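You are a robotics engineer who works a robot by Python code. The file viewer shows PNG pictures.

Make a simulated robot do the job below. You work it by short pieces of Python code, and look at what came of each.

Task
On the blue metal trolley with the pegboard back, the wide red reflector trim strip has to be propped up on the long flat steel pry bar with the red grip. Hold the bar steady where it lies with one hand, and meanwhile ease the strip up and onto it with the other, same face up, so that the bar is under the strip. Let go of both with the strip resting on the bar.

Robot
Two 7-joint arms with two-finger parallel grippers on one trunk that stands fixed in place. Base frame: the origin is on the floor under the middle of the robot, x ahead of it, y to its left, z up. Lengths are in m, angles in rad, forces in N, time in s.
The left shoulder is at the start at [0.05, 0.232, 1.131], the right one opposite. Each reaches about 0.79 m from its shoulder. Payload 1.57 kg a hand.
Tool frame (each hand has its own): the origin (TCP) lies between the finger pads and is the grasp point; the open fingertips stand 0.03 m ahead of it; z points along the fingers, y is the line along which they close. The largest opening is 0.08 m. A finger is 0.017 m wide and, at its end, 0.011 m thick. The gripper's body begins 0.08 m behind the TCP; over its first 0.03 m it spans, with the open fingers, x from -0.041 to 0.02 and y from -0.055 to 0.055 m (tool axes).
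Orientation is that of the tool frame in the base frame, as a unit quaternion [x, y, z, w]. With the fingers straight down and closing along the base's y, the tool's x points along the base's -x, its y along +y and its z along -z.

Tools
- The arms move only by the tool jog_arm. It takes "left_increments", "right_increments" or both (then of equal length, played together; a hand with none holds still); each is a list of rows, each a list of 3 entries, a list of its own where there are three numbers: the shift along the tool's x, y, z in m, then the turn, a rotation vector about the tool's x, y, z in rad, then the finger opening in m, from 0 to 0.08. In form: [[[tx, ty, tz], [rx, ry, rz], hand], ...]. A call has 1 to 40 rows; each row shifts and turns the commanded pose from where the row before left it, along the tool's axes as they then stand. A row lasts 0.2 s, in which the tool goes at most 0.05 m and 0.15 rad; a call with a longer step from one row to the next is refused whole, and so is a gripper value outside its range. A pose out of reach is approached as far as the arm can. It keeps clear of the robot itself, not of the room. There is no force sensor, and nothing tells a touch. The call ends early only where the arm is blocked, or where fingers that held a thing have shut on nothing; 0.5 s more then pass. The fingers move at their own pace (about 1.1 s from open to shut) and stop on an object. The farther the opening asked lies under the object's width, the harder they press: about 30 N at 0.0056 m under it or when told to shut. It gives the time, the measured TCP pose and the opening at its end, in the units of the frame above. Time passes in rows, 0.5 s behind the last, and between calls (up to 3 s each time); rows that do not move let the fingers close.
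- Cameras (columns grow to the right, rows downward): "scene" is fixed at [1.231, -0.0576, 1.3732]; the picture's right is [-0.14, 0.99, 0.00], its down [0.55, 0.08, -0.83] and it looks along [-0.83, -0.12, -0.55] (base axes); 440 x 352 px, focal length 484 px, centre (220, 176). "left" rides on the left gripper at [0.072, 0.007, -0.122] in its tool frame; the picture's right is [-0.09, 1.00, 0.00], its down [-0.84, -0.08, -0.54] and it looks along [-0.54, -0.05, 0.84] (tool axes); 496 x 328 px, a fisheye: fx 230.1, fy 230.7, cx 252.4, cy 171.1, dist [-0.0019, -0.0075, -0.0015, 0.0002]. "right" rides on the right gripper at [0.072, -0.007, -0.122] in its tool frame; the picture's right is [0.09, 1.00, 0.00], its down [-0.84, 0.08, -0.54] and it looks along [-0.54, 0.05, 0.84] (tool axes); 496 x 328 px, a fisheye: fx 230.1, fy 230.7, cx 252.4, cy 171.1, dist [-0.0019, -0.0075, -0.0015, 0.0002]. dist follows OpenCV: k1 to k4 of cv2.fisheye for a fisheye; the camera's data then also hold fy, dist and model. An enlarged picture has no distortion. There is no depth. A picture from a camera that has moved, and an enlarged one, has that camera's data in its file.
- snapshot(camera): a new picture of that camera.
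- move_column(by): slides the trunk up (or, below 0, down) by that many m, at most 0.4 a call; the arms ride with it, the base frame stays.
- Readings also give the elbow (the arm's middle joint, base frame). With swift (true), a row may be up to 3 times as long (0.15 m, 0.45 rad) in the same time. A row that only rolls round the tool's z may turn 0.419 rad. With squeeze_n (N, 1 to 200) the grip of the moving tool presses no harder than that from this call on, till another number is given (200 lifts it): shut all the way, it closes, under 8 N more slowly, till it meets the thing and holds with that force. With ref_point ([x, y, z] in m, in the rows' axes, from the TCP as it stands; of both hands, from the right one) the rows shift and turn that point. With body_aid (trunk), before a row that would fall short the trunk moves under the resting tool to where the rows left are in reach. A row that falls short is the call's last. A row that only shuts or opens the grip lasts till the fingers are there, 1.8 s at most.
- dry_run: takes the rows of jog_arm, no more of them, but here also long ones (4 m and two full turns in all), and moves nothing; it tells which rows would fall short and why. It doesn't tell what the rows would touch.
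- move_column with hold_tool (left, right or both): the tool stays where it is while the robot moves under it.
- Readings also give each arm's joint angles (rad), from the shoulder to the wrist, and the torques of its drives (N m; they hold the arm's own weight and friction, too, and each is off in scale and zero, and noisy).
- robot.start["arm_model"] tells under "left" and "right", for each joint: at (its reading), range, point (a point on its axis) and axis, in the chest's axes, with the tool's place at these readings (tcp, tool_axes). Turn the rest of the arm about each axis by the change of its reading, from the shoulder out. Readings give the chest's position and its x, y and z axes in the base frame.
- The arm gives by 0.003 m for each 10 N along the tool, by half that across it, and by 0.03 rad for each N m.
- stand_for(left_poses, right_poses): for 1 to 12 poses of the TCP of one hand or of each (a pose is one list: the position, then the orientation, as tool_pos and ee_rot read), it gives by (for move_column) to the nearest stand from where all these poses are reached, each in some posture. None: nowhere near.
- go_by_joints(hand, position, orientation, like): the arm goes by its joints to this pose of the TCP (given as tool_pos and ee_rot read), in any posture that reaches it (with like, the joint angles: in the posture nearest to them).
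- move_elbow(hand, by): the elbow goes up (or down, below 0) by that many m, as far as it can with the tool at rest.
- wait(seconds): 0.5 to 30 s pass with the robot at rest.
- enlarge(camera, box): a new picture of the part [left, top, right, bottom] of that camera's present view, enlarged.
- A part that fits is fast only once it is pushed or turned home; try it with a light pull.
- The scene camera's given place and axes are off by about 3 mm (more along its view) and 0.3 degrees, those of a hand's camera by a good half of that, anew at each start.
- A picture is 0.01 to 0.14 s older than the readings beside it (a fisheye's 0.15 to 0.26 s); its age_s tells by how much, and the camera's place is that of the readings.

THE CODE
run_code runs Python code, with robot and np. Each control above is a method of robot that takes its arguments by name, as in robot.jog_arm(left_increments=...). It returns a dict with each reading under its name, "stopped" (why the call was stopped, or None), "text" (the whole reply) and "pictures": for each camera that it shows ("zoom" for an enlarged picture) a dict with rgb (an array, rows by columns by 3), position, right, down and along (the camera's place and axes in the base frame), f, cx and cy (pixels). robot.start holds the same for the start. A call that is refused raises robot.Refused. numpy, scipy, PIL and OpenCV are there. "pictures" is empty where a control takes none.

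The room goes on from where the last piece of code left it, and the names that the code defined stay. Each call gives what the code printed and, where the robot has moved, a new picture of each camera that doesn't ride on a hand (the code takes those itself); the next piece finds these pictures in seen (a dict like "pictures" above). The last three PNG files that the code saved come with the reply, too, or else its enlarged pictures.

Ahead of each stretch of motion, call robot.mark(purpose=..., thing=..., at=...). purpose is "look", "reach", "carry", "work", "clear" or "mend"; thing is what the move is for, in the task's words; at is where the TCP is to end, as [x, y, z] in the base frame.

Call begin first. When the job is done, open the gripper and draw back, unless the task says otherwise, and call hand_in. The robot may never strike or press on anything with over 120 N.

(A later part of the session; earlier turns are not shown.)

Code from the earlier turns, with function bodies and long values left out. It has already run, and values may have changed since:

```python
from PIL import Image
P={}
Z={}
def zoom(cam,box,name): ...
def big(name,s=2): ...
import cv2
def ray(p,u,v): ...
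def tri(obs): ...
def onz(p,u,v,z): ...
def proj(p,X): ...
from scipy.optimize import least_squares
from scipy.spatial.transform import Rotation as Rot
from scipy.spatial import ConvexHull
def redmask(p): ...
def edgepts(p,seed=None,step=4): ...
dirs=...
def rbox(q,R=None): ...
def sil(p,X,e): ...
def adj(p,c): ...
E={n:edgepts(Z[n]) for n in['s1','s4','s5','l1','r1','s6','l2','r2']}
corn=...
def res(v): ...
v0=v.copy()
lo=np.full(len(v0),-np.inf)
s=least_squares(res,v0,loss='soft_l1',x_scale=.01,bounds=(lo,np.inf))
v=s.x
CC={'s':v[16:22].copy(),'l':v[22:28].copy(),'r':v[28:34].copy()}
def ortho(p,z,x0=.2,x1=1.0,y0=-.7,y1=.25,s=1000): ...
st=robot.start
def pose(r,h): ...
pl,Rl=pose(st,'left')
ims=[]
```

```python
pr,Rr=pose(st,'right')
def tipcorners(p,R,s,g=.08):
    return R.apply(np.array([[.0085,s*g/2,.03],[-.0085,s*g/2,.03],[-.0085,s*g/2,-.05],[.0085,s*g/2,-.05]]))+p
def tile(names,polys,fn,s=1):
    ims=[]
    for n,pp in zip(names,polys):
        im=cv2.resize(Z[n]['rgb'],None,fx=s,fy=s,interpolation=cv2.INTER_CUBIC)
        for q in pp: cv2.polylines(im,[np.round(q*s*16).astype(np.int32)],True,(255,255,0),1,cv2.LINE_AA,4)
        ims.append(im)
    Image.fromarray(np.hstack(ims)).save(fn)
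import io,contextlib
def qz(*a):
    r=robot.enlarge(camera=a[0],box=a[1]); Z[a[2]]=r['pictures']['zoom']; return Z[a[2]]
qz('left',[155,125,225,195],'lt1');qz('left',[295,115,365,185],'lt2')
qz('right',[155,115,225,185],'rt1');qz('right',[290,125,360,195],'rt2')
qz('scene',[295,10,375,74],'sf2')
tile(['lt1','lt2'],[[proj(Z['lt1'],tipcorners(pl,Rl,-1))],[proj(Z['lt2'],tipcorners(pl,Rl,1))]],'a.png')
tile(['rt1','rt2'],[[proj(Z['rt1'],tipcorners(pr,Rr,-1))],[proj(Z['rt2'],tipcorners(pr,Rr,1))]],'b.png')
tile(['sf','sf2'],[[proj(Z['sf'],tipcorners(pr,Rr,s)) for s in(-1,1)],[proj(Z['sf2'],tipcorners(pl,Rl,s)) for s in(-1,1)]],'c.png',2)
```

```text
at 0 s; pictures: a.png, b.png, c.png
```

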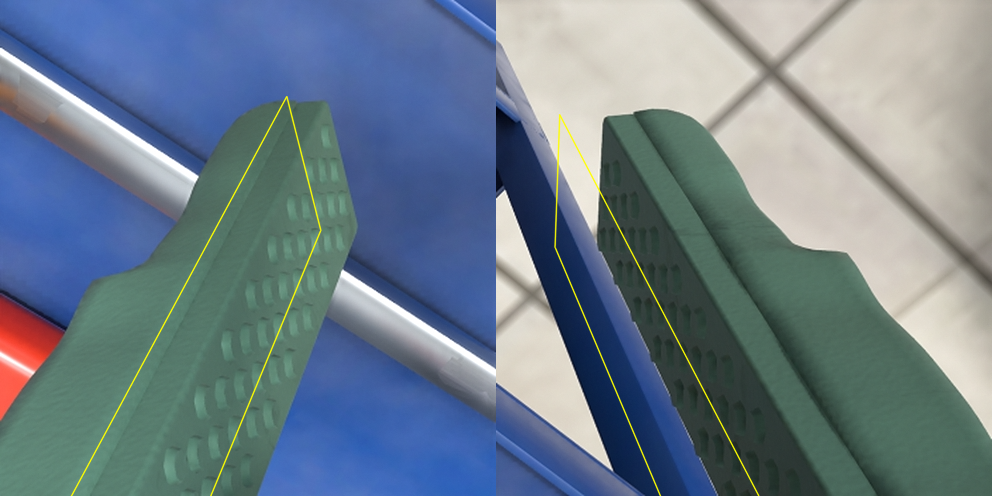

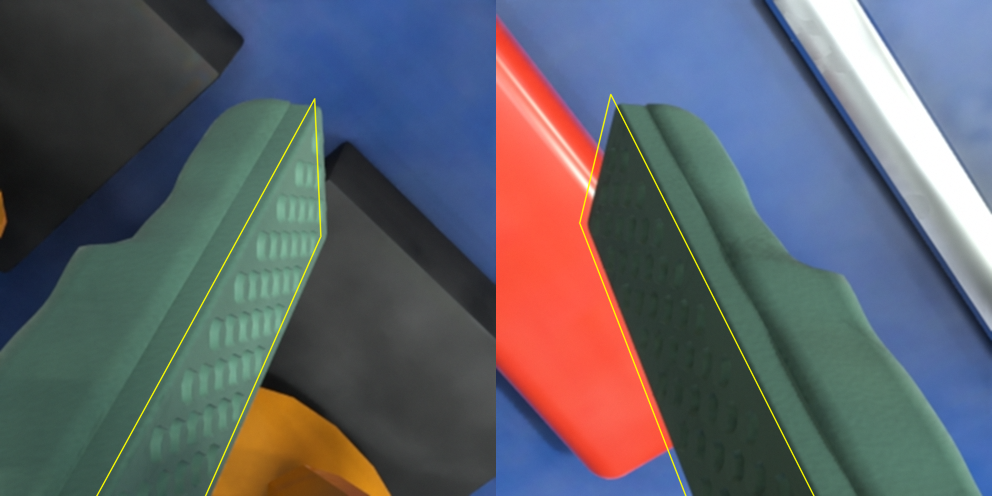

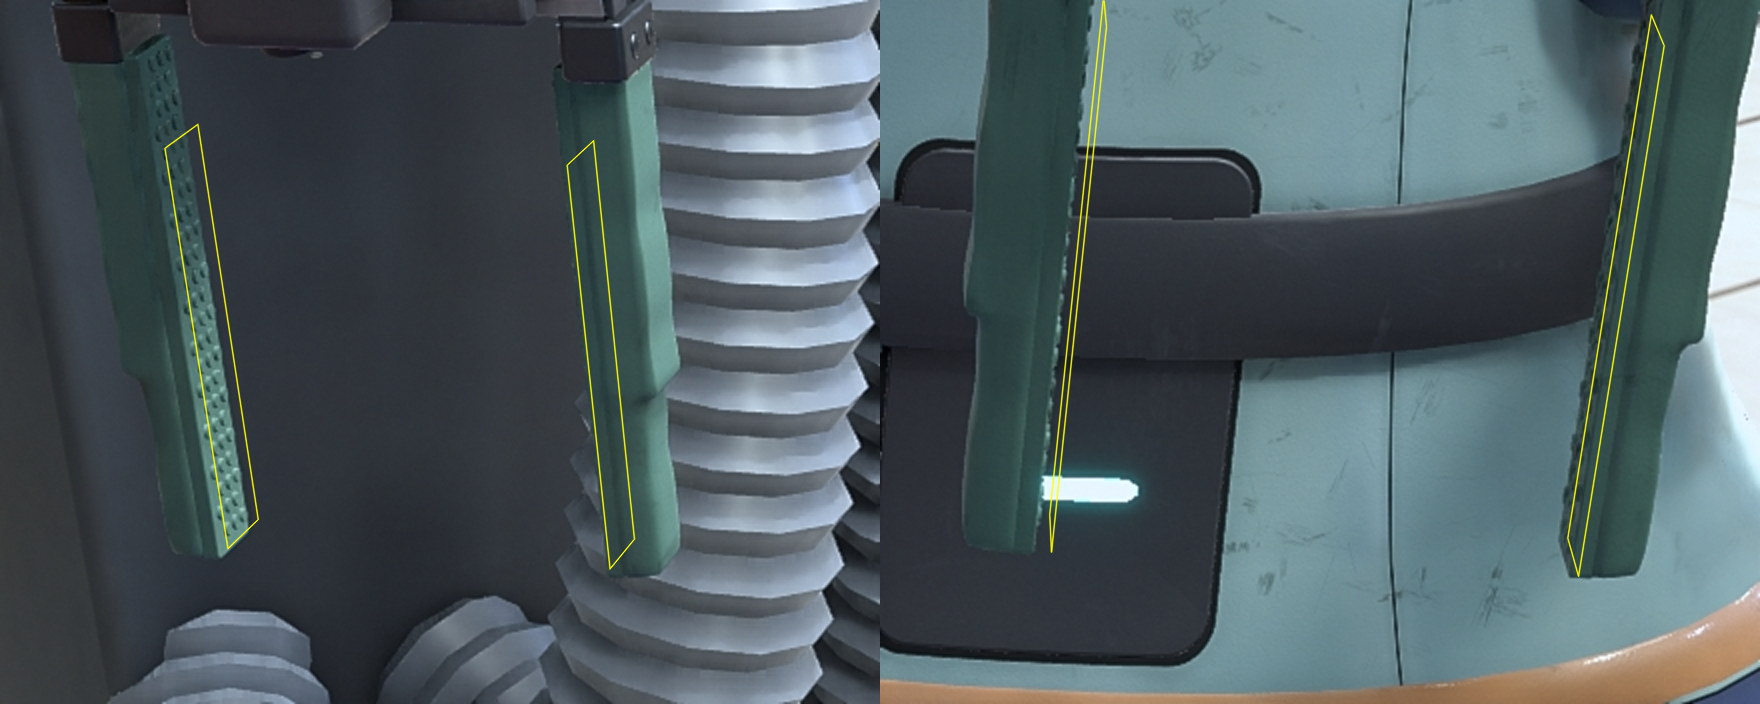

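```python
FT=[('lt1','l',-1,0,(327,101)),('lt1','l',-1,1,(357,229)),('lt2','l',1,0,(107,117)),('lt2','l',1,1,(101,241)),
('rt1','r',-1,0,(322,105)),('rt1','r',-1,1,(326,236)),('rt2','r',1,0,(120,102)),('rt2','r',1,1,(92,225)),
('sf','r',-1,1,(109,279)),('sf','r',-1,0,(124,264.5)),('sf','r',1,1,(303.5,288.5)),('sf2','l',-1,1,(78,276.5)),('sf2','l',1,1,(344,288.5)),('sf2','l',1,0,(340,270.5))]
def res2(v):
    C={'s':v[16:22],'l':v[22:28],'r':v[28:34]};o=[res(v)]
    for n,h,s_,i,uv in FT:
        X=tipcorners(*( (pl,Rl) if h=='l' else (pr,Rr)),s_,.0805)[i]
        o.append((proj(adj(Z[n],C[n[0]]),X)[0]-uv)/(1.5 if n[0]=='s' else 4))
    return np.concatenate(o)
s=least_squares(res2,v,loss='soft_l1',x_scale=.01,bounds=(lo,np.inf));v=s.x
print('strip',v[:8]);print('grip',v[8:16]);print(v[16:34].reshape(3,6));print(v[34:].reshape(4,3));print(np.std(s.fun))
CC={'s':v[16:22].copy(),'l':v[22:28].copy(),'r':v[28:34].copy()}
STRIP=v[:8].copy();GRIP=v[8:16].copy();BL=v[34:].reshape(4,3).copy()
U=np.array([1,1,0])/2**.5;Wv=np.array([1,-1,0])/2**.5;Zv=np.array([0,0,1.])
T=lambda X:np.stack([np.array(X)@U,np.array(X)@Wv,np.array(X)@Zv],-1)
B=lambda u,w,z:u*U+w*Wv+z*Zv
A=lambda n:adj(Z[n] if n in Z else P[n],CC[n[0]])
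print('strip',T(STRIP[:3]),'grip',T(GRIP[:3]));print(T(BL))
def onw(p,u,v_,w):
    o,d=ray(p,u,v_);return T(o+d*(w-o@Wv)/(d@Wv))
wD=T(BL)[3,1]
print('blade root bottom',onw(A('s3'),158,178.5,wD),'top',onw(A('s3'),157.5,153.5,wD),'tip bottom',onw(A('s3'),73.5,102,wD))
def onu(p,u,v_,uu):
    o,d=ray(p,u,v_);return T(o+d*(uu-o@U)/(d@U))
for q in[(338,345),(338,320),(347,304),(405,280),(430,281)]: print('shaft',onu(A('s3'),q[0]/2,q[1]/2,T(BL)[3,0]))
for n,l,r in[('lifter1 handle foot',(148,410),(405,375)),('lifter2',(60,345),(265,260)),('block',(160,326),(407,266)),('rim corner',(675,425),(858,440))]:
    X,e=tri([(A('left'),l[0]/2,l[1]/2),(A('right'),r[0]/2,r[1]/2)]);print(n,T(X),e)
X,e=tri([(A('left'),120/2,18/2),(A('scene'),308/2,218/2)]);print('rim corner2',T(X),e)
AM=st['arm_model']
def fk(h,q):
    m=AM[h];R=Rot.identity();t=np.zeros(3);pts=[]
    for i in range(7):
        p=np.array(m['point'][i]);pts.append(R.apply(p)+t)
        Ri=Rot.from_rotvec(np.array(m['axis'][i])*(q[i]-m['at'][i]))
        t=R.apply(p-Ri.apply(p))+t;R=R*Ri
    return R.apply(m['tcp'])+t,R*Rot.from_matrix(np.array(m['tool_axes']).T),np.array(pts)
for e in(.035,.3,.5,.7):
    q=np.array(AM['left']['at']);q[3]=e;_,_,pp=fk('left',q);print(e,np.linalg.norm(pp[5]-pp[1]))
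```

```text
strip [ 0.539  -0.308   0.8203  0.7852  0.2991  0.0703  0.0296  0.0108]
grip [0.7013 0.0094 0.8152 0.7857 0.139  0.0259 0.0195 0.0084]
[[-0.0002  0.0003  0.0015 -0.0025 -0.0008 -0.0025]
 [-0.0004 -0.0034  0.0001 -0.0066  0.001  -0.0034]
 [-0.0008 -0.0012  0.0005  0.0022 -0.0007  0.0006]]
[[ 0.4075 -0.3026  0.8115]
 [ 0.389  -0.2844  0.8114]
 [ 0.4319 -0.2421  0.8168]
 [ 0.4497 -0.2601  0.8165]]
0.24072290660029422
strip [0.1634 0.5989 0.8203] grip [0.5025 0.4892 0.8152]
[[0.0742 0.5022 0.8115]
 [0.074  0.4762 0.8114]
 [0.1342 0.4766 0.8168]
 [0.134  0.5019 0.8165]]
blade root bottom [0.1331 0.5019 0.8049] top [0.134  0.5019 0.8166] tip bottom [0.0733 0.5019 0.8072]
shaft [0.134  0.4976 0.8063]
shaft [0.134  0.4973 0.8118]
shaft [0.134  0.4951 0.8145]
shaft [0.134  0.4824 0.8145]
shaft [0.134  0.4769 0.812 ]
lifter1 handle foot [0.1148 0.7391 0.9072] [0.0017, 0.0017]
lifter2 [-0.0398  0.7368  0.9201] [0.001, 0.001]
block [0.0612 0.7065 0.8089] [0.0007, 0.0007]
rim corner [0.6558 0.3738 0.8436] [0.0013, 0.0013]
rim corner2 [-0.1511  0.3693  0.8369] [0.0094, 0.0094]
0.035 0.5800685448379085
0.3 0.5789400652821285
0.5 0.5713626454547561
0.7 0.5580784196976908
at 0 s; pictures: none, as the robot has not moved
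```

```python
from scipy.spatial.transform import Slerp
def frame(z,y):
    z=z/np.linalg.norm(z);y=y-z*(y@z);y/=np.linalg.norm(y);return Rot.from_matrix(np.stack([np.cross(y,z),y,z],1))
def leftR(su,sw,beta):
    z=np.array([su,sw,-np.sqrt(.24**2-su**2-sw**2)])/.24
    h=np.hypot(z[0],z[1]);psi=np.arctan2(z[1],z[0])-np.arcsin(-z[2]*np.tan(beta)/h)
    print('psi',np.degrees(psi))
    return frame(B(*z),B(-np.sin(psi)*np.cos(beta),np.cos(psi)*np.cos(beta),np.sin(beta)))
RL=leftR(.138,.062,np.radians(5.5))
tipL=B(.462,.4892,.8150);pL=tipL-RL.apply([0,0,.03])
a=np.radians(18);RR=frame(B(np.sin(a),0,-np.cos(a)),Wv)
tipR=B(.1634+.0025,.5989,.8125);pR=tipR-RR.apply([0,0,.03])
pR2=pR+B(.02,.4892-.5989,.012)
wr=pL-RL.apply([0,0,.21]);print('wrist',wr,T(wr),np.linalg.norm((wr-[.0506,.2326,0])[:2]))
PO=lambda p,R:[float(x) for x in np.r_[p,R.as_quat()]]
print(robot.stand_for(left_poses=[PO(pL,RL)],right_poses=[PO(pR,RR),PO(pR2,RR)])['text'])
def rows(p0,R0,poses):
    out=[]
    for p,R,g in poses:
        out.append([[float(x) for x in R0.inv().apply(p-p0)],[float(x) for x in (R0.inv()*R).as_rotvec()],float(g)]);p0,R0=p,R
    return out
def prof(n,k=3):
    w=np.array([min(1,(i+1)/(k+1),(n-i)/(k+1)) for i in range(n)]);return np.cumsum(w)/w.sum()
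def line(p0,R0,p1,R1,g0,g1,n,k=3,via=None):
    S=Slerp([0,1],Rot.concatenate([R0,R1]));via=(p0+p1)/2 if via is None else via
    return [((1-t)**2*p0+2*t*(1-t)*via+t*t*p1,S(min(t,1)),g0+(g1-g0)*t) for t in prof(n,k)]
DZ=-.12
preL=pL+np.array([0,0,.02])-RL.apply([0,0,.02]);preR=pR-RR.apply([0,0,.045])
up=np.array([0,0,-DZ])
print((Rl.inv()*RL).magnitude(),(RL*Rl.inv()).as_rotvec(),(RR*Rr.inv()).as_rotvec())
pa=line(pl,Rl,preL+up,RL,.08,.046,22)+line(preL+up,RL,pL+up,RL,.046,.046,4)+[(pL+up,RL,.046)]*6
pb=line(pr,Rr,preR+up,RR,.08,.08,22)+line(preR+up,RR,pR+up,RR,.08,.08,4)+line(pR+up,RR,pR2+up,RR,.08,.08,6)
r=robot.dry_run(left_increments=rows(pl,Rl,pa),right_increments=rows(pr,Rr,pb));print(r)
```

```text
psi 17.383030380948224
wrist [ 0.5312 -0.073   1.0013] [0.324  0.4272 1.0013] 0.5695005874974823
by: None
2.6554384972499214 [ 0.9093  0.0986 -2.493 ] [ 0.3681  0.1497 -2.333 ]
{'stopped': None, 'text': 'every row is in reach', 'every row is in reach': '', 'pictures': {}}
at 0 s; pictures: scene
```

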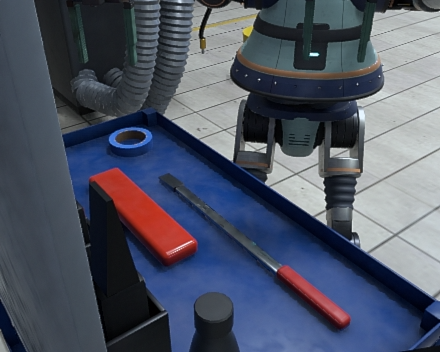

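```python
print('R',robot.stand_for(right_poses=[PO(pR,RR),PO(pR2,RR)])['text'])
for d in(0,-.005,-.01,-.02,-.04): print('L',d,robot.stand_for(left_poses=[PO(pL+d*Wv,RL)])['text'])
for d in(.004,.008,.012,.02):
    pa=line(pl,Rl,preL+up,RL,.08,.046,22)+line(preL+up,RL,pL+up+d*Wv,RL,.046,.046,4)
    print(d,robot.dry_run(left_increments=rows(pl,Rl,pa))['text'])
def ik(h,p,R,q0,chest):
    rg=np.array(AM[h]['range'])
    def f(q):
        pp,Rr_,_=fk(h,q);return np.r_[(pp+chest-p)*100,(Rr_*R.inv()).as_rotvec()*20,(q-q0)*.3]
    return least_squares(f,np.clip(q0,rg[:,0]+1e-4,rg[:,1]-1e-4),bounds=(rg[:,0],rg[:,1])).x
ch=np.array([.0006,.0005,1.1318])
for h,path in(('left',line(pl,Rl,preL+up,RL,.08,.046,22)+line(preL+up,RL,pL+up,RL,.046,.046,4)),('right',pb)):
    q=np.array(AM[h]['at'])
    for i,(p,R,g) in enumerate(path):
        q=ik(h,p,R,q,ch)
        if i%5==0 or i==len(path)-1: print(h,i,q.round(2),'tcp',T(p-up).round(3),'elbow',T(fk(h,q)[2][3]+ch-up).round(3),'cam',T(p-up+R.apply([.072,0,-.122])).round(3))
```

```text
R by: 0.0
L 0 by: None
L -0.005 by: None
L -0.01 by: None
L -0.02 by: -0.1
L -0.04 by: -0.1
0.004 every row is in reach
0.008 every row is in reach
0.012 every row is in reach
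0.02 left hand would fall short: row 25, 26 (row 25: joint 2 at its end (1 is at the shoulder); short by 0.009 m and 0.0 rad; no clear posture reaches the last pose from here; it does with the tool turned by [-0.07, -0.489, -0.192] rad about the base axes; with body_aid the robot looks for a place from which the rows are in reach)
left 0 [ 1.79  0.19 -1.2   1.45  1.75 -2.01  1.31] tcp [0.309 0.275 0.992] elbow [0.427 0.047 1.082] cam [0.259 0.223 1.114]
left 5 [ 1.84  0.01 -1.41  1.14  1.63 -2.01  0.54] tcp [0.337 0.32  0.965] elbow [0.387 0.084 1.094] cam [0.301 0.265 1.09 ]
left 10 [ 1.84 -0.19 -1.59  0.86  1.43 -1.89 -0.3 ] tcp [0.37  0.374 0.934] elbow [0.343 0.119 1.087] cam [0.35  0.324 1.065]
left 15 [ 1.79 -0.27 -1.74  0.73  1.28 -1.63 -1.01] tcp [0.404 0.428 0.902] elbow [0.323 0.134 1.068] cam [0.391 0.393 1.039]
left 20 [ 1.72 -0.28 -1.81  0.65  1.21 -1.35 -1.59] tcp [0.432 0.474 0.875] elbow [0.325 0.137 1.048] cam [0.417 0.454 1.015]
left 25 [ 1.63 -0.31 -1.84  0.53  1.19 -1.26 -1.66] tcp [0.445 0.481 0.838] elbow [0.317 0.142 1.023] cam [0.429 0.463 0.978]
right 0 [-0.44  2.33  0.48  1.55 -0.89  1.51 -2.81] tcp [0.045 0.567 0.976] elbow [-0.2    0.421  1.193] cam [-0.004  0.515  1.098]
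right 5 [-0.52  2.39  0.42  1.47 -0.76  1.42 -2.37] tcp [0.067 0.574 0.955] elbow [-0.178  0.427  1.193] cam [0.044 0.513 1.081]
right 10 [-0.58  2.44  0.34  1.43 -0.61  1.27 -1.86] tcp [0.093 0.583 0.93 ] elbow [-0.159  0.431  1.192] cam [0.1   0.529 1.061]
right 15 [-0.62  2.5   0.25  1.44 -0.47  1.06 -1.33] tcp [0.119 0.591 0.906] elbow [-0.14   0.43   1.196] cam [0.147 0.562 1.042]
right 20 [-0.65  2.57  0.19  1.48 -0.39  0.88 -0.84] tcp [0.141 0.598 0.885] elbow [-0.122  0.428  1.198] cam [0.172 0.597 1.023]
right 25 [-0.77  2.57  0.24  1.47 -0.43  0.78 -0.78] tcp [0.157 0.599 0.841] elbow [-0.105  0.443  1.177] cam [0.187 0.599 0.979]
right 30 [-0.64  2.57  0.35  1.83 -0.72  0.67 -0.33] tcp [0.175 0.498 0.852] elbow [-0.121  0.425  1.202] cam [0.206 0.498 0.99 ]
right 31 [-0.63  2.57  0.37  1.86 -0.75  0.66 -0.28] tcp [0.177 0.489 0.853] elbow [-0.122  0.424  1.204] cam [0.207 0.489 0.991]
at 0 s; pictures: scene
```

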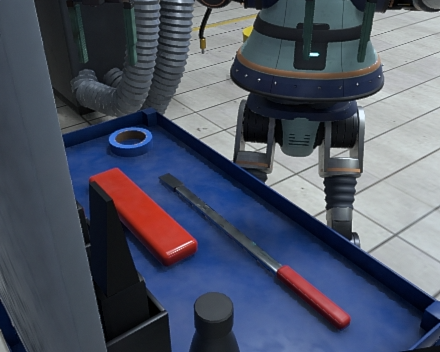

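```python
RL=leftR(.138,.065,np.radians(5.5));pL=tipL-RL.apply([0,0,.03])
preL=pL+np.array([0,0,.016])-RL.apply([0,0,.018]);preR=pR-RR.apply([0,0,.042])
L=lambda x:[round(float(a),4) for a in x]
robot.mark(purpose='reach',thing='pry bar (left hand) and reflector trim strip (right hand)',at=L(preL))
r=robot.move_column(by=-.115);print(r['text'])
if r['stopped'] is None:
    p0,R0=pose(r,'left');p1,R1=pose(r,'right')
    la=rows(p0,R0,line(p0,R0,preL,RL,.08,.048,22));ra=rows(p1,R1,line(p1,R1,preR,RR,.08,.08,22))
    d=robot.dry_run(left_increments=la,right_increments=ra);print(d['text'])
    if d['text']=='every row is in reach':
        r=robot.jog_arm(left_increments=la,right_increments=ra);print(r['text'])
        for h,p,R in(('left',preL,RL),('right',preR,RR)):
            pm,Rm=pose(r,h);print(h,T(pm-p),(Rm*R.inv()).as_rotvec())
        for c in('left','right'):
            Z[c+'2']=robot.snapshot(camera=c)['pictures'][c];big(c+'2')
```

```text
psi 18.504522154675595
time_s: 2.0
left_tool_pos: [0.4113, 0.0234, 0.9988]
left_ee_rot: [0.0, 1.0, 0.001, 0.0]
left_grip_width: 0.0799
left_joint angles: [1.777, 0.194, -1.185, 1.466, 1.745, -2.009, 1.351]
left_joint torques: [11.94, 1.09, 3.96, -0.29, -0.02, 0.08, 0.02]
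left_elbow: [0.333, 0.2737, 1.0843]
right_tool_pos: [0.4326, -0.3694, 0.9822]
right_ee_rot: [0.0, 1.0, -0.001, 0.0]
right_grip_width: 0.0797
right_joint angles: [-0.44, 2.323, 0.476, 1.552, -0.902, 1.508, -2.838]
right_joint torques: [8.18, 5.63, 4.36, -2.79, -0.04, -0.05, 0.1]
right_elbow: [0.1561, -0.4392, 1.1987]
trunk travel left (down, up): [-0.185, 0.258]
chest position: [0.0001, 0.0009, 1.0183]
chest axes: [[1.0, 0.0, 0.0], [0.0, 1.0, 0.0], [0.0, 0.0, 1.0]]
every row is in reach
time_s: 6.8
left_tool_pos: [0.643, -0.0281, 0.8661]
left_ee_rot: [0.913, 0.231, 0.335, -0.033]
left_grip_width: 0.0493
left_joint angles: [1.758, -0.267, -1.974, 0.695, 1.356, -1.253, -1.593]
left_joint torques: [15.35, 1.8, 1.94, -1.99, -0.55, 0.11, 0.01]
left_elbow: [0.3253, 0.1348, 1.0609]
right_tool_pos: [0.5239, -0.3215, 0.8796]
right_ee_rot: [0.912, 0.379, 0.146, -0.059]
right_grip_width: 0.0797
right_joint angles: [-0.74, 2.384, 0.45, 1.494, -0.744, 0.948, -0.59]
right_joint torques: [10.56, 4.53, 4.49, -3.24, 0.21, -0.23, 0.05]
right_elbow: [0.2108, -0.4282, 1.1649]
left joints allow a turn about the tool's z of: [1.396, -4.712]
right joints allow a turn about the tool's z of: [3.665, -2.618]
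trunk travel left (down, up): [-0.185, 0.258]
chest position: [0.0001, 0.0003, 1.0152]
chest axes: [[1.0, 0.0, 0.0001], [0.0, 1.0, -0.0001], [-0.0001, 0.0001, 1.0]]
left [ 0.0004 -0.0017 -0.002 ] [ 0.0003  0.0025 -0.0006]
right [-0.0005 -0.0011 -0.0014] [-0.0007 -0.0036  0.0018]
at 7 s; pictures: scene, left2.png, right2.png
```

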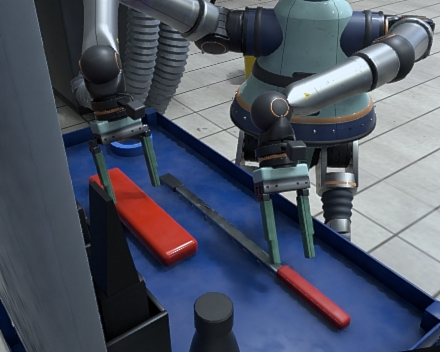

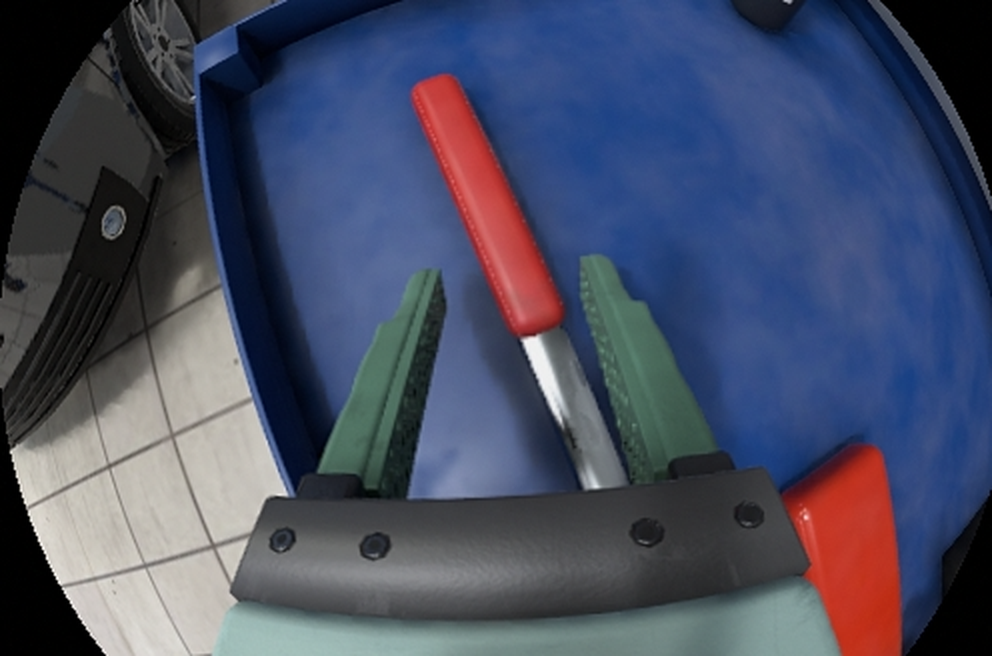

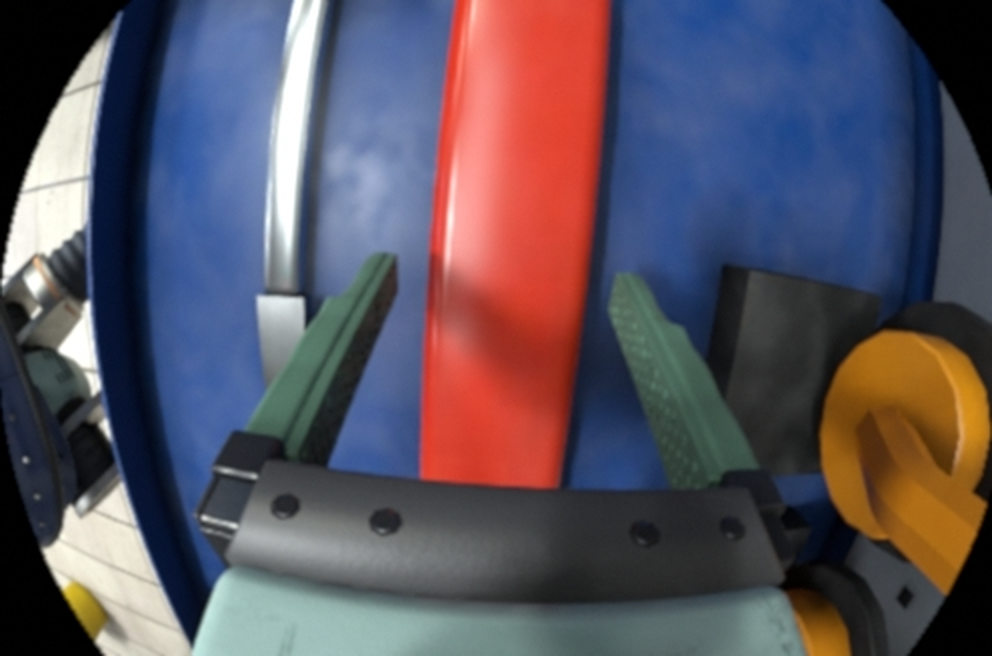

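```python
MOUNT={}
for h,(p,R) in(('left',(pl,Rl)),('right',(pr,Rr))):
    c=A(h);MOUNT[h]={'position':R.inv().apply(c['position']-p),**{k:R.inv().apply(c[k]) for k in('right','down','along')}}
def hcam(h,pic,p,R):
    q=dict(pic);m=MOUNT[h];q['position']=p+R.apply(m['position'])
    for k in('right','down','along'):q[k]=R.apply(m[k])
    return q
def fkpose(r,h):
    p,R,_=fk(h,r[h+'_joint angles']);return p+np.array(r['chest position']),R
qz('left',[170,25,330,185],'l3');qz('right',[160,40,360,240],'r3');qz('scene',[245,215,325,279],'s8');qz('scene',[88,150,178,222],'s9')
eL=edgepts(Z['l3']);eR=edgepts(Z['r3']);print(len(eL),len(eR))
pmL,RmL=pose(r,'left');pmR,RmR=pose(r,'right')
sL=least_squares(lambda d:np.r_[sil(hcam('left',Z['l3'],pmL+B(*d),RmL),rbox(GRIP),eL)/3,d/.003],np.zeros(3),loss='soft_l1',x_scale=.001)
sR=least_squares(lambda d:np.r_[sil(hcam('right',Z['r3'],pmR+B(*d),RmR),rbox(STRIP),eR)/3,d/.003],np.zeros(3),loss='soft_l1',x_scale=.001)
print('L corr',sL.x,np.std(sL.fun),'fk',T(fkpose(r,'left')[0]-pmL));print('R corr',sR.x,np.std(sR.fun),'fk',T(fkpose(r,'right')[0]-pmR))
hull=lambda p,X:(lambda q:q[ConvexHull(q).vertices])(proj(p,X))
tile(['l3','r3'],[[hull(hcam('left',Z['l3'],pmL,RmL),rbox(GRIP))],[hull(hcam('right',Z['r3'],pmR,RmR),rbox(STRIP))]],'a.png')
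tile(['s8','s9'],[[proj(A('s8'),tipcorners(pmL,RmL,s,.0493)) for s in(-1,1)],[proj(A('s9'),tipcorners(pmR,RmR,s)) for s in(-1,1)]],'c.png',2)
print(proj(hcam('right',Z['right2'],pmR,RmR),BL)*2)
```

```text
196 219
L corr [-0.0002 -0.001   0.0014] 0.131714403882444 fk [ 0.0004 -0.0003  0.0005]
R corr [ 0.     -0.0012  0.0032] 0.16648366931338968 fk [-0.0004 -0.0003 -0.0006]
[[305.7807 411.7099]
 [262.5211 406.36  ]
 [251.495  295.5678]
 [297.163  298.3936]]
at 7 s; pictures: a.png, c.png
```

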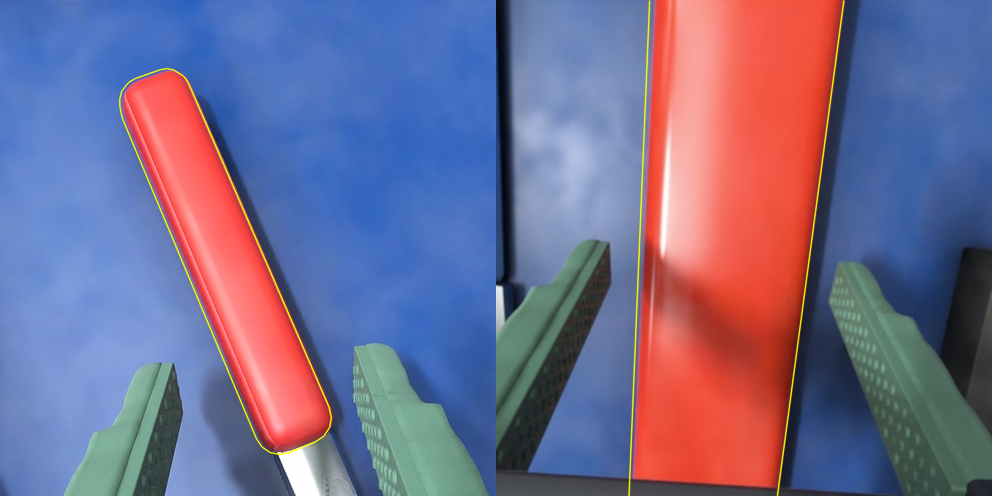

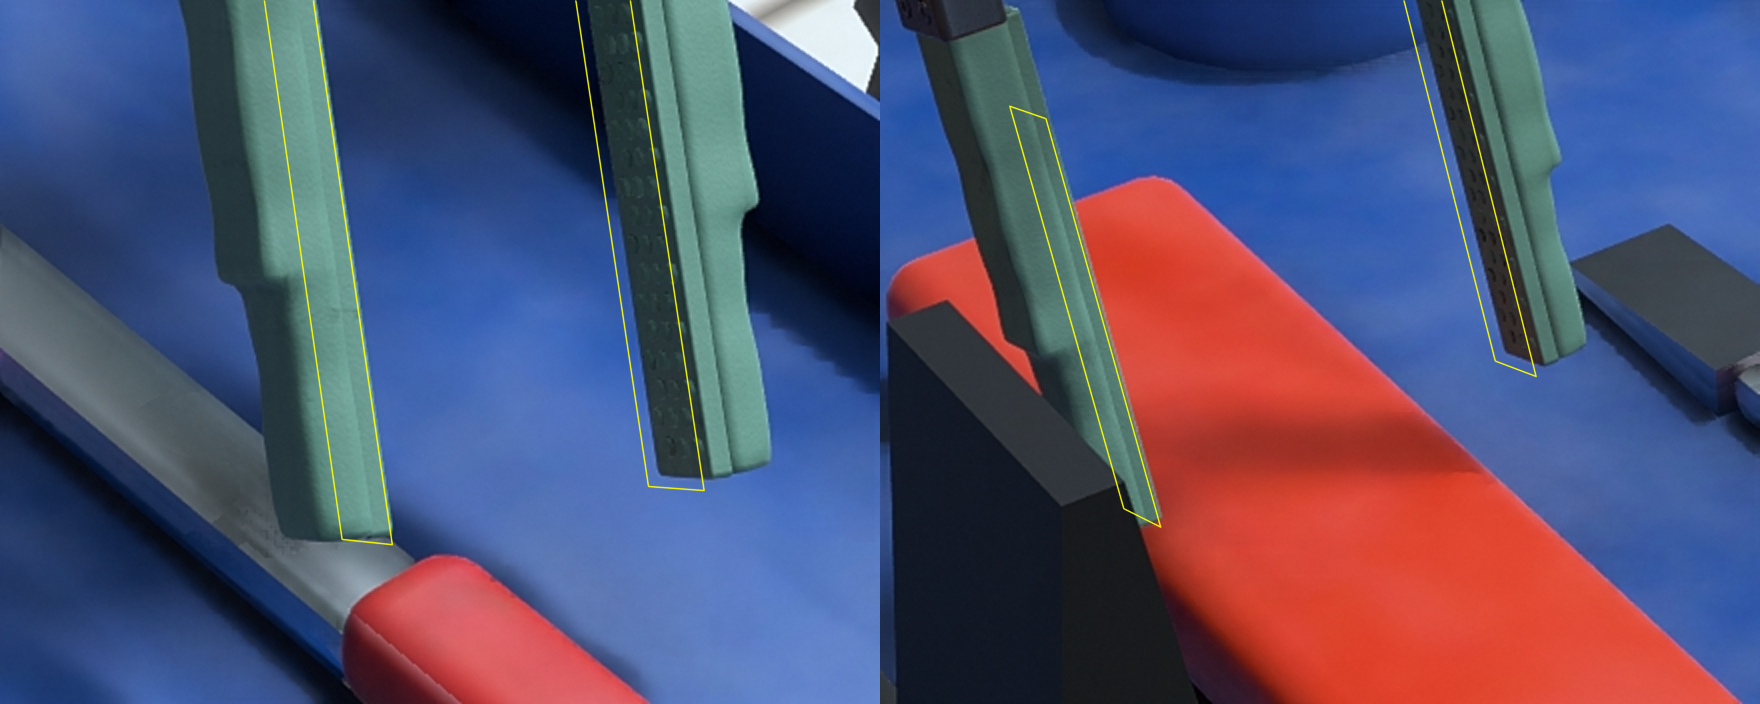

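```python
cL=B(-.0002,-.001,.001);cR=B(0,-.0012,.0015)
th=np.linspace(0,2*np.pi,200);rr=GRIP[7]
sec=np.stack([np.sign(np.cos(th))*(GRIP[5]/2-rr)+rr*np.cos(th),np.sign(np.sin(th))*(GRIP[6]/2-rr)+rr*np.sin(th)],1)
surf=np.array([B(u,.4892+a,.8148+b) for u in np.arange(.442,.5,.0005) for a,b in sec])
def span(p,R):
    q=R.inv().apply(surf-p);q=q[(abs(q[:,0])<.008)&(q[:,2]<.0295)]
    return q[q[:,1].argmin()],q[q[:,1].argmax()]
def lowest(p,R,g): return min((p+R.apply([x,y*(g/2+.011),.03]))[2] for x in(-.0085,.0085) for y in(-1,1))
for _ in range(4):
    a_,b_=span(pL,RL);pL=pL+Wv*(a_[1]+b_[1])/2
pL[2]+=.8053+.0012-lowest(pL,RL,.044)
print(T(pL),span(pL,RL),[T(pL+RL.apply(q)) for q in span(pL,RL)])
p0=pmL+cL;p1=pmR+cR
la=rows(p0,RmL,line(p0,RmL,pL,RL,.044,.044,5,k=1));ra=rows(p1,RmR,line(p1,RmR,pR,RR,.08,.08,5,k=1,via=preR-RR.apply([0,0,-.008])))
robot.mark(purpose='reach',thing='pry bar (left hand) and reflector trim strip (right hand)',at=L(pL))
r=robot.jog_arm(left_increments=la,right_increments=ra);print(r['text'])
for h,p,R,c in(('left',pL,RL,cL),('right',pR,RR,cR)):
    pm,Rm=pose(r,h);print(h,T(pm+c-p),(Rm*R.inv()).as_rotvec())
qz('left',[170,25,330,185],'l3');qz('right',[160,40,360,240],'r3');qz('scene',[255,230,335,294],'s8');qz('scene',[95,165,185,237],'s9')
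pmL,RmL=pose(r,'left');pmR,RmR=pose(r,'right')
tile(['l3','r3'],[[hull(hcam('left',Z['l3'],pmL+cL,RmL),rbox(GRIP))],[hull(hcam('right',Z['r3'],pmR+cR,RmR),rbox(STRIP))]],'a.png')
tile(['s8','s9'],[[],[]],'c.png',2)
```

```text
[0.4448 0.4824 0.8382] (array([ 0.0076, -0.0161,  0.0295]), array([-0.008 ,  0.0161,  0.0206])) [array([0.4725, 0.4766, 0.8186]), array([0.4455, 0.5017, 0.8188])]
time_s: 8.3
left_tool_pos: [0.6561, -0.0278, 0.838]
left_ee_rot: [0.912, 0.231, 0.338, -0.032]
left_grip_width: 0.044
left_joint angles: [1.665, -0.323, -1.99, 0.548, 1.323, -1.197, -1.642]
left_joint torques: [15.46, 1.27, 1.4, -2.0, -0.51, 0.14, 0.02]
left_elbow: [0.323, 0.1199, 1.0343]
right_tool_pos: [0.534, -0.3162, 0.8392]
right_ee_rot: [0.912, 0.379, 0.146, -0.059]
right_grip_width: 0.0797
right_joint angles: [-0.857, 2.41, 0.463, 1.464, -0.744, 0.859, -0.604]
right_joint torques: [11.97, 3.69, 4.47, -2.68, 0.09, -0.3, 0.12]
right_elbow: [0.2318, -0.4209, 1.1496]
left joints allow a turn about the tool's z of: [1.222, -4.712]
right joints allow a turn about the tool's z of: [3.665, -2.618]
trunk travel left (down, up): [-0.185, 0.258]
chest position: [0.0002, 0.0002, 1.0152]
chest axes: [[1.0, 0.0, 0.0001], [0.0, 1.0, 0.0], [-0.0001, 0.0, 1.0]]
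left [-0.0007  0.0002  0.0008] [-0.0001 -0.0042 -0.001 ]
right [-0.0026  0.0011 -0.0003] [-0.0007 -0.0036  0.0018]
at 8 s; pictures: scene, a.png, c.png
```

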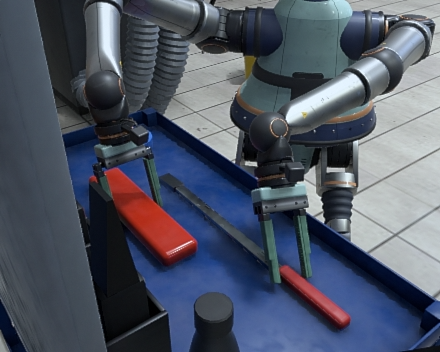

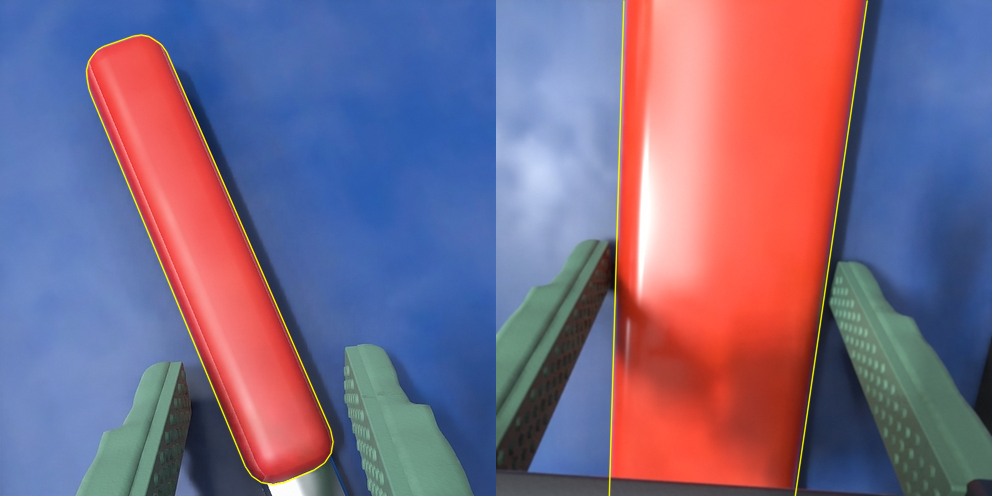

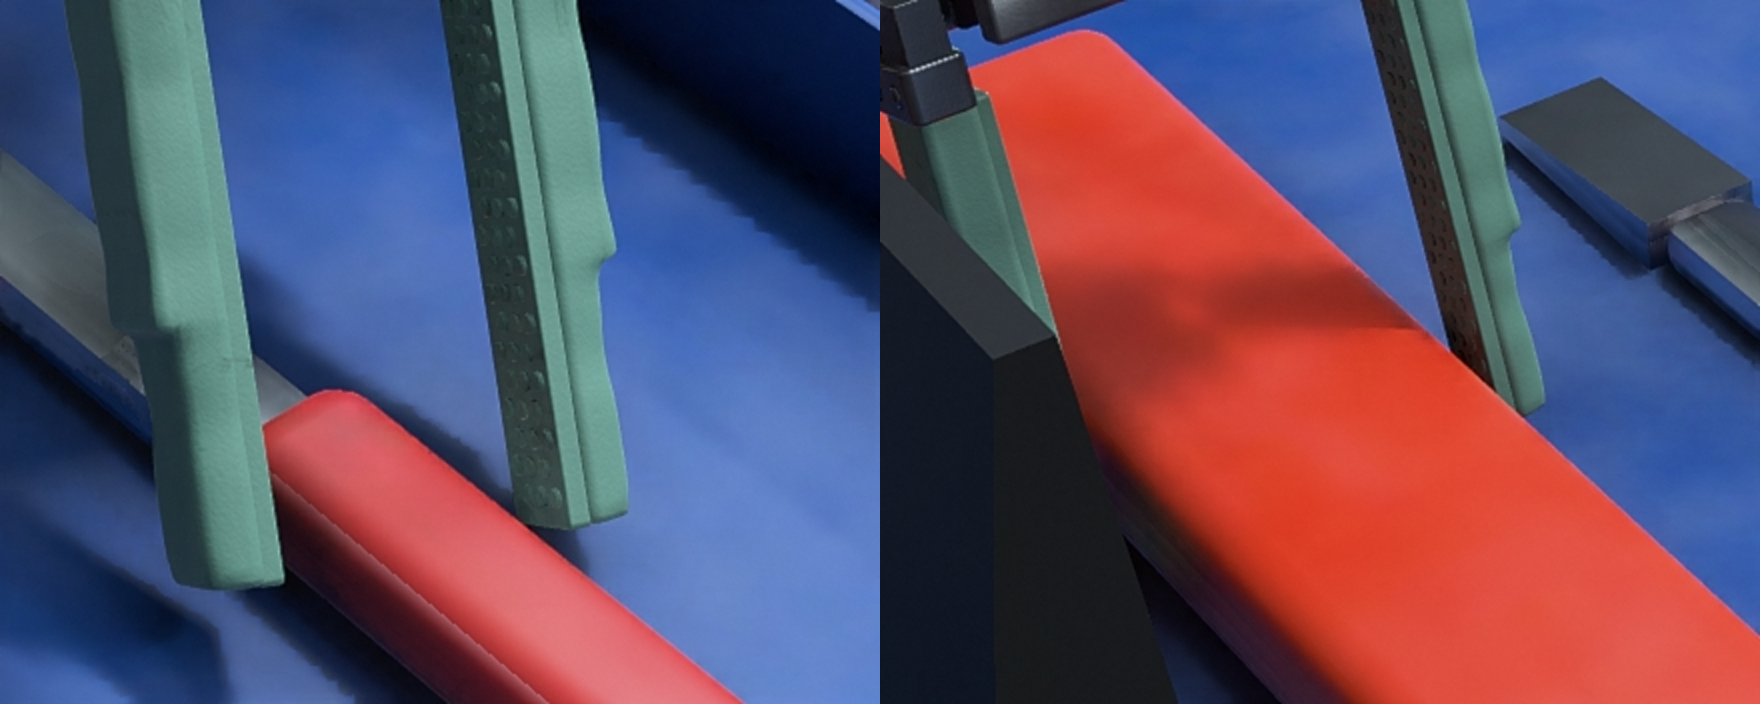

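```python
qz('scene',[145,160,225,224],'b0')
robot.mark(purpose='work',thing='pry bar: hold it steady by its red grip',at=L(pL))
r=robot.jog_arm(left_increments=[[[0,0,0],[0,0,0],0.0]],squeeze_n=6);print(r['text'])
qz('left',[170,25,330,185],'l4');qz('scene',[145,160,225,224],'b1');qz('scene',[255,230,335,294],'s8')
tile(['l3','l4'],[[hull(hcam('left',Z['l3'],pmL+cL,RmL),rbox(GRIP))]]*2,'a.png')
tile(['s8','b1'],[[hull(A('s8'),rbox(GRIP))],[proj(A('b1'),BL)]],'c.png',2)
```

```text
time_s: 9.2
left_tool_pos: [0.6563, -0.028, 0.8383]
left_ee_rot: [0.911, 0.232, 0.338, -0.032]
left_grip_width: 0.0356
left_joint angles: [1.665, -0.325, -1.99, 0.545, 1.323, -1.197, -1.642]
left_joint torques: [14.3, 0.57, 1.28, -2.52, -0.56, -0.24, -0.1]
left_elbow: [0.323, 0.1199, 1.0343]
right_tool_pos: [0.5338, -0.316, 0.839]
right_ee_rot: [0.912, 0.379, 0.146, -0.059]
right_grip_width: 0.0797
right_joint angles: [-0.855, 2.41, 0.463, 1.466, -0.744, 0.857, -0.602]
right_joint torques: [11.59, 3.64, 4.49, -2.71, 0.15, -0.17, 0.07]
right_elbow: [0.2318, -0.4209, 1.1496]
left joints allow a turn about the tool's z of: [1.222, -4.712]
trunk travel left (down, up): [-0.185, 0.258]
chest position: [0.0002, 0.0001, 1.0152]
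chest axes: [[1.0, 0.0, 0.0], [0.0, 1.0, 0.0001], [0.0, -0.0001, 1.0]]
Traceback (most recent call last):
  File "code15", line 7, in <module>
    tile(['s8','b1'],[[hull(A('s8'),rbox(GRIP))],[proj(A('b1'),BL)]],'c.png',2)
                                                       ~^^^^^^
  File "code9", line 18, in <lambda>
    A=lambda n:adj(Z[n] if n in Z else P[n],CC[n[0]])
                                            ~~^^^^^^
KeyError: 'b'
at 9 s; pictures: scene, a.png
```

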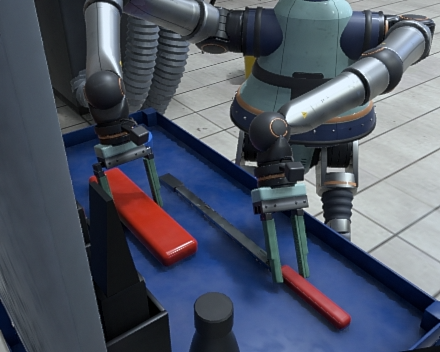

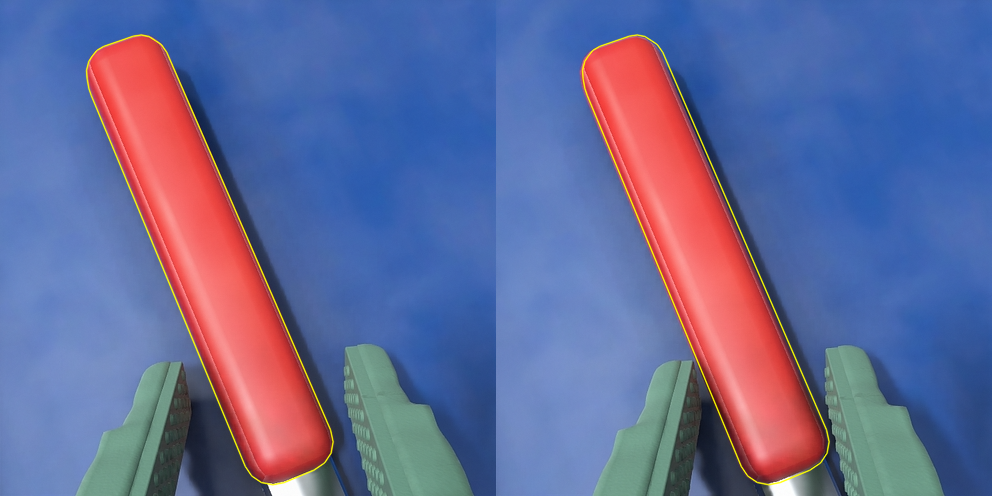

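```python
CC['b']=CC['s']
qz('left',[170,25,330,185],'l5');qz('scene',[145,160,225,224],'b1');qz('scene',[255,240,355,335],'s8');qz('left',[220,115,300,195],'l6')
tile(['l5','l6'],[[hull(hcam('left',Z['l3'],pmL+cL,RmL),rbox(GRIP))],[]],'a.png')
tile(['b0','b1'],[[proj(A('b1'),BL)]]*2,'b.png',2)
tile(['s8'],[[hull(A('s8'),rbox(GRIP))]],'c.png',2)
```

```text
at 9 s; pictures: a.png, b.png, c.png
```

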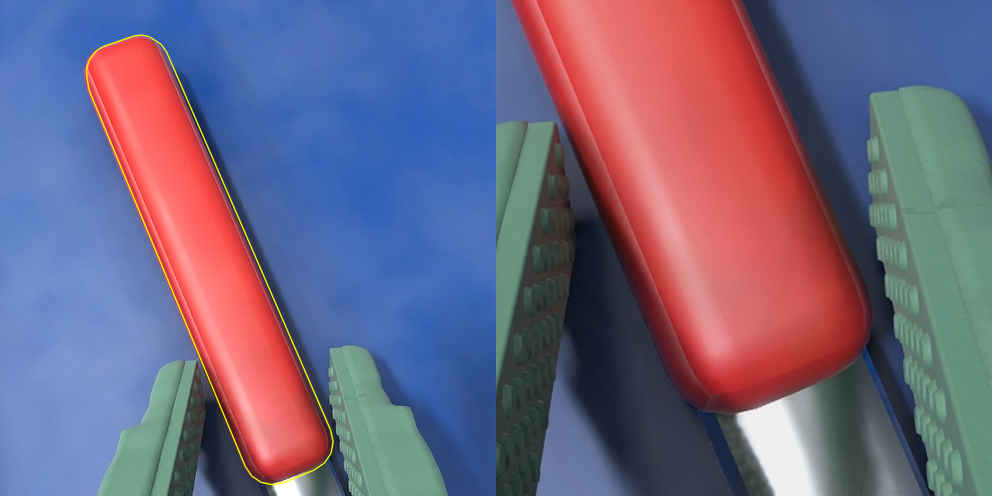

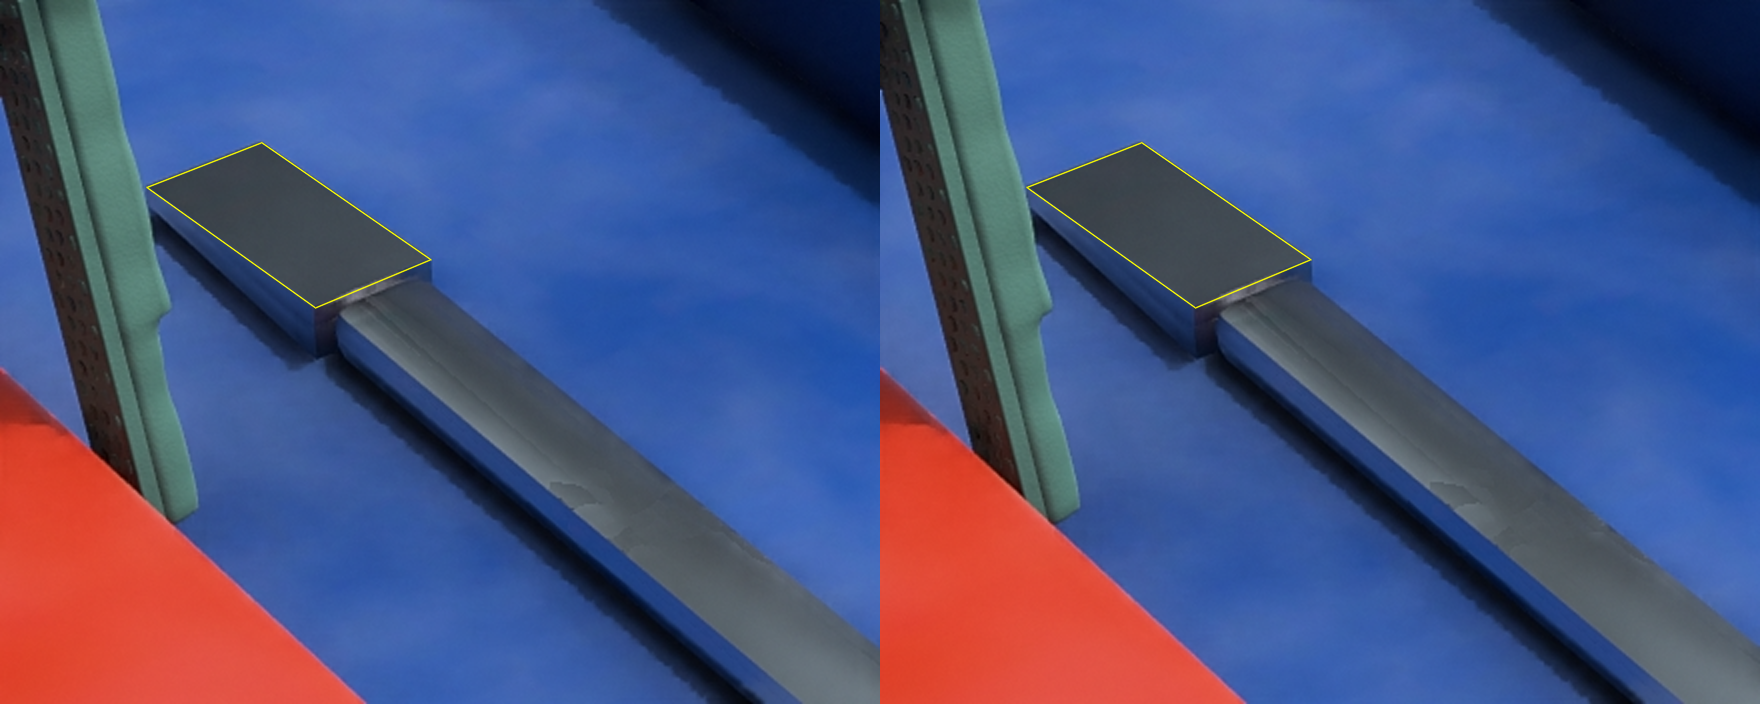

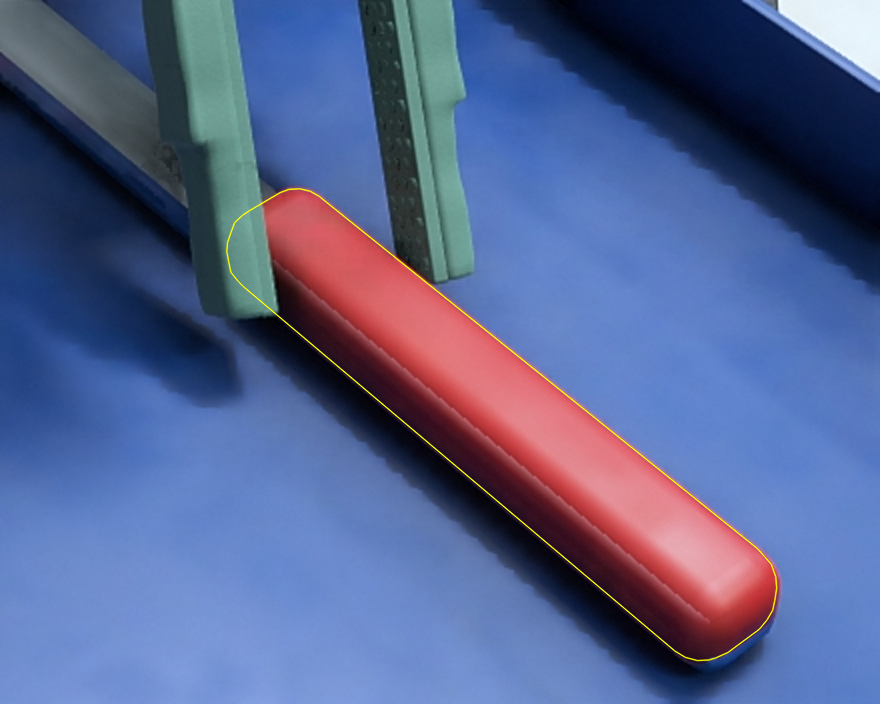

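```python
surf0=surf
secb=[(a,b) for a in(-.013,.013) for b in np.linspace(-.0097,.0097,40)]
surf=np.array([B(u,.4892+a,.8148+b) for u in np.arange(.433,.5,.0005) for a,b in secb]);print('box section',span(pmL+cL,RmL))
robot.mark(purpose='reach',thing='reflector trim strip: grip it at its middle',at=L(pR))
r=robot.jog_arm(right_increments=[[[0,0,0],[0,0,0],0.0]],squeeze_n=22);print(r['text'])
pmR,RmR=pose(r,'right')
qz('left',[170,25,330,185],'l5');qz('right',[130,40,330,240],'r3');qz('scene',[145,160,225,224],'b1');qz('scene',[140,215,220,279],'s10')
tile(['l5','r3'],[[hull(hcam('left',Z['l5'],pmL+cL,RmL),rbox(GRIP))],[hull(hcam('right',Z['r3'],pmR+cR,RmR),rbox(STRIP))]],'a.png')
tile(['b1','s10'],[[proj(A('b1'),BL)],[hull(A('s10'),rbox(STRIP))]],'b.png',2)
```

```text
box section (array([ 0.0075, -0.0168,  0.0293]), array([-0.0078,  0.0181,  0.0148]))
time_s: 10.4
left_tool_pos: [0.6563, -0.028, 0.8383]
left_ee_rot: [0.911, 0.233, 0.338, -0.034]
left_grip_width: 0.0355
left_joint angles: [1.665, -0.325, -1.99, 0.543, 1.323, -1.199, -1.642]
left_joint torques: [14.13, 0.84, 1.06, -2.66, -0.48, -0.37, -0.13]
left_elbow: [0.323, 0.1199, 1.0343]
right_tool_pos: [0.5341, -0.3167, 0.839]
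right_ee_rot: [0.912, 0.378, 0.143, -0.062]
right_grip_width: 0.0696
right_joint angles: [-0.862, 2.409, 0.468, 1.456, -0.735, 0.867, -0.609]
right_joint torques: [12.27, 4.36, 4.37, -2.9, 0.08, -0.23, 0.09]
right_elbow: [0.2333, -0.4212, 1.1511]
right joints allow a turn about the tool's z of: [3.665, -2.618]
trunk travel left (down, up): [-0.185, 0.258]
chest position: [0.0002, 0.0001, 1.0152]
chest axes: [[1.0, 0.0, 0.0], [0.0, 1.0, 0.0001], [0.0, -0.0001, 1.0]]
at 10 s; pictures: scene, a.png, b.png
```

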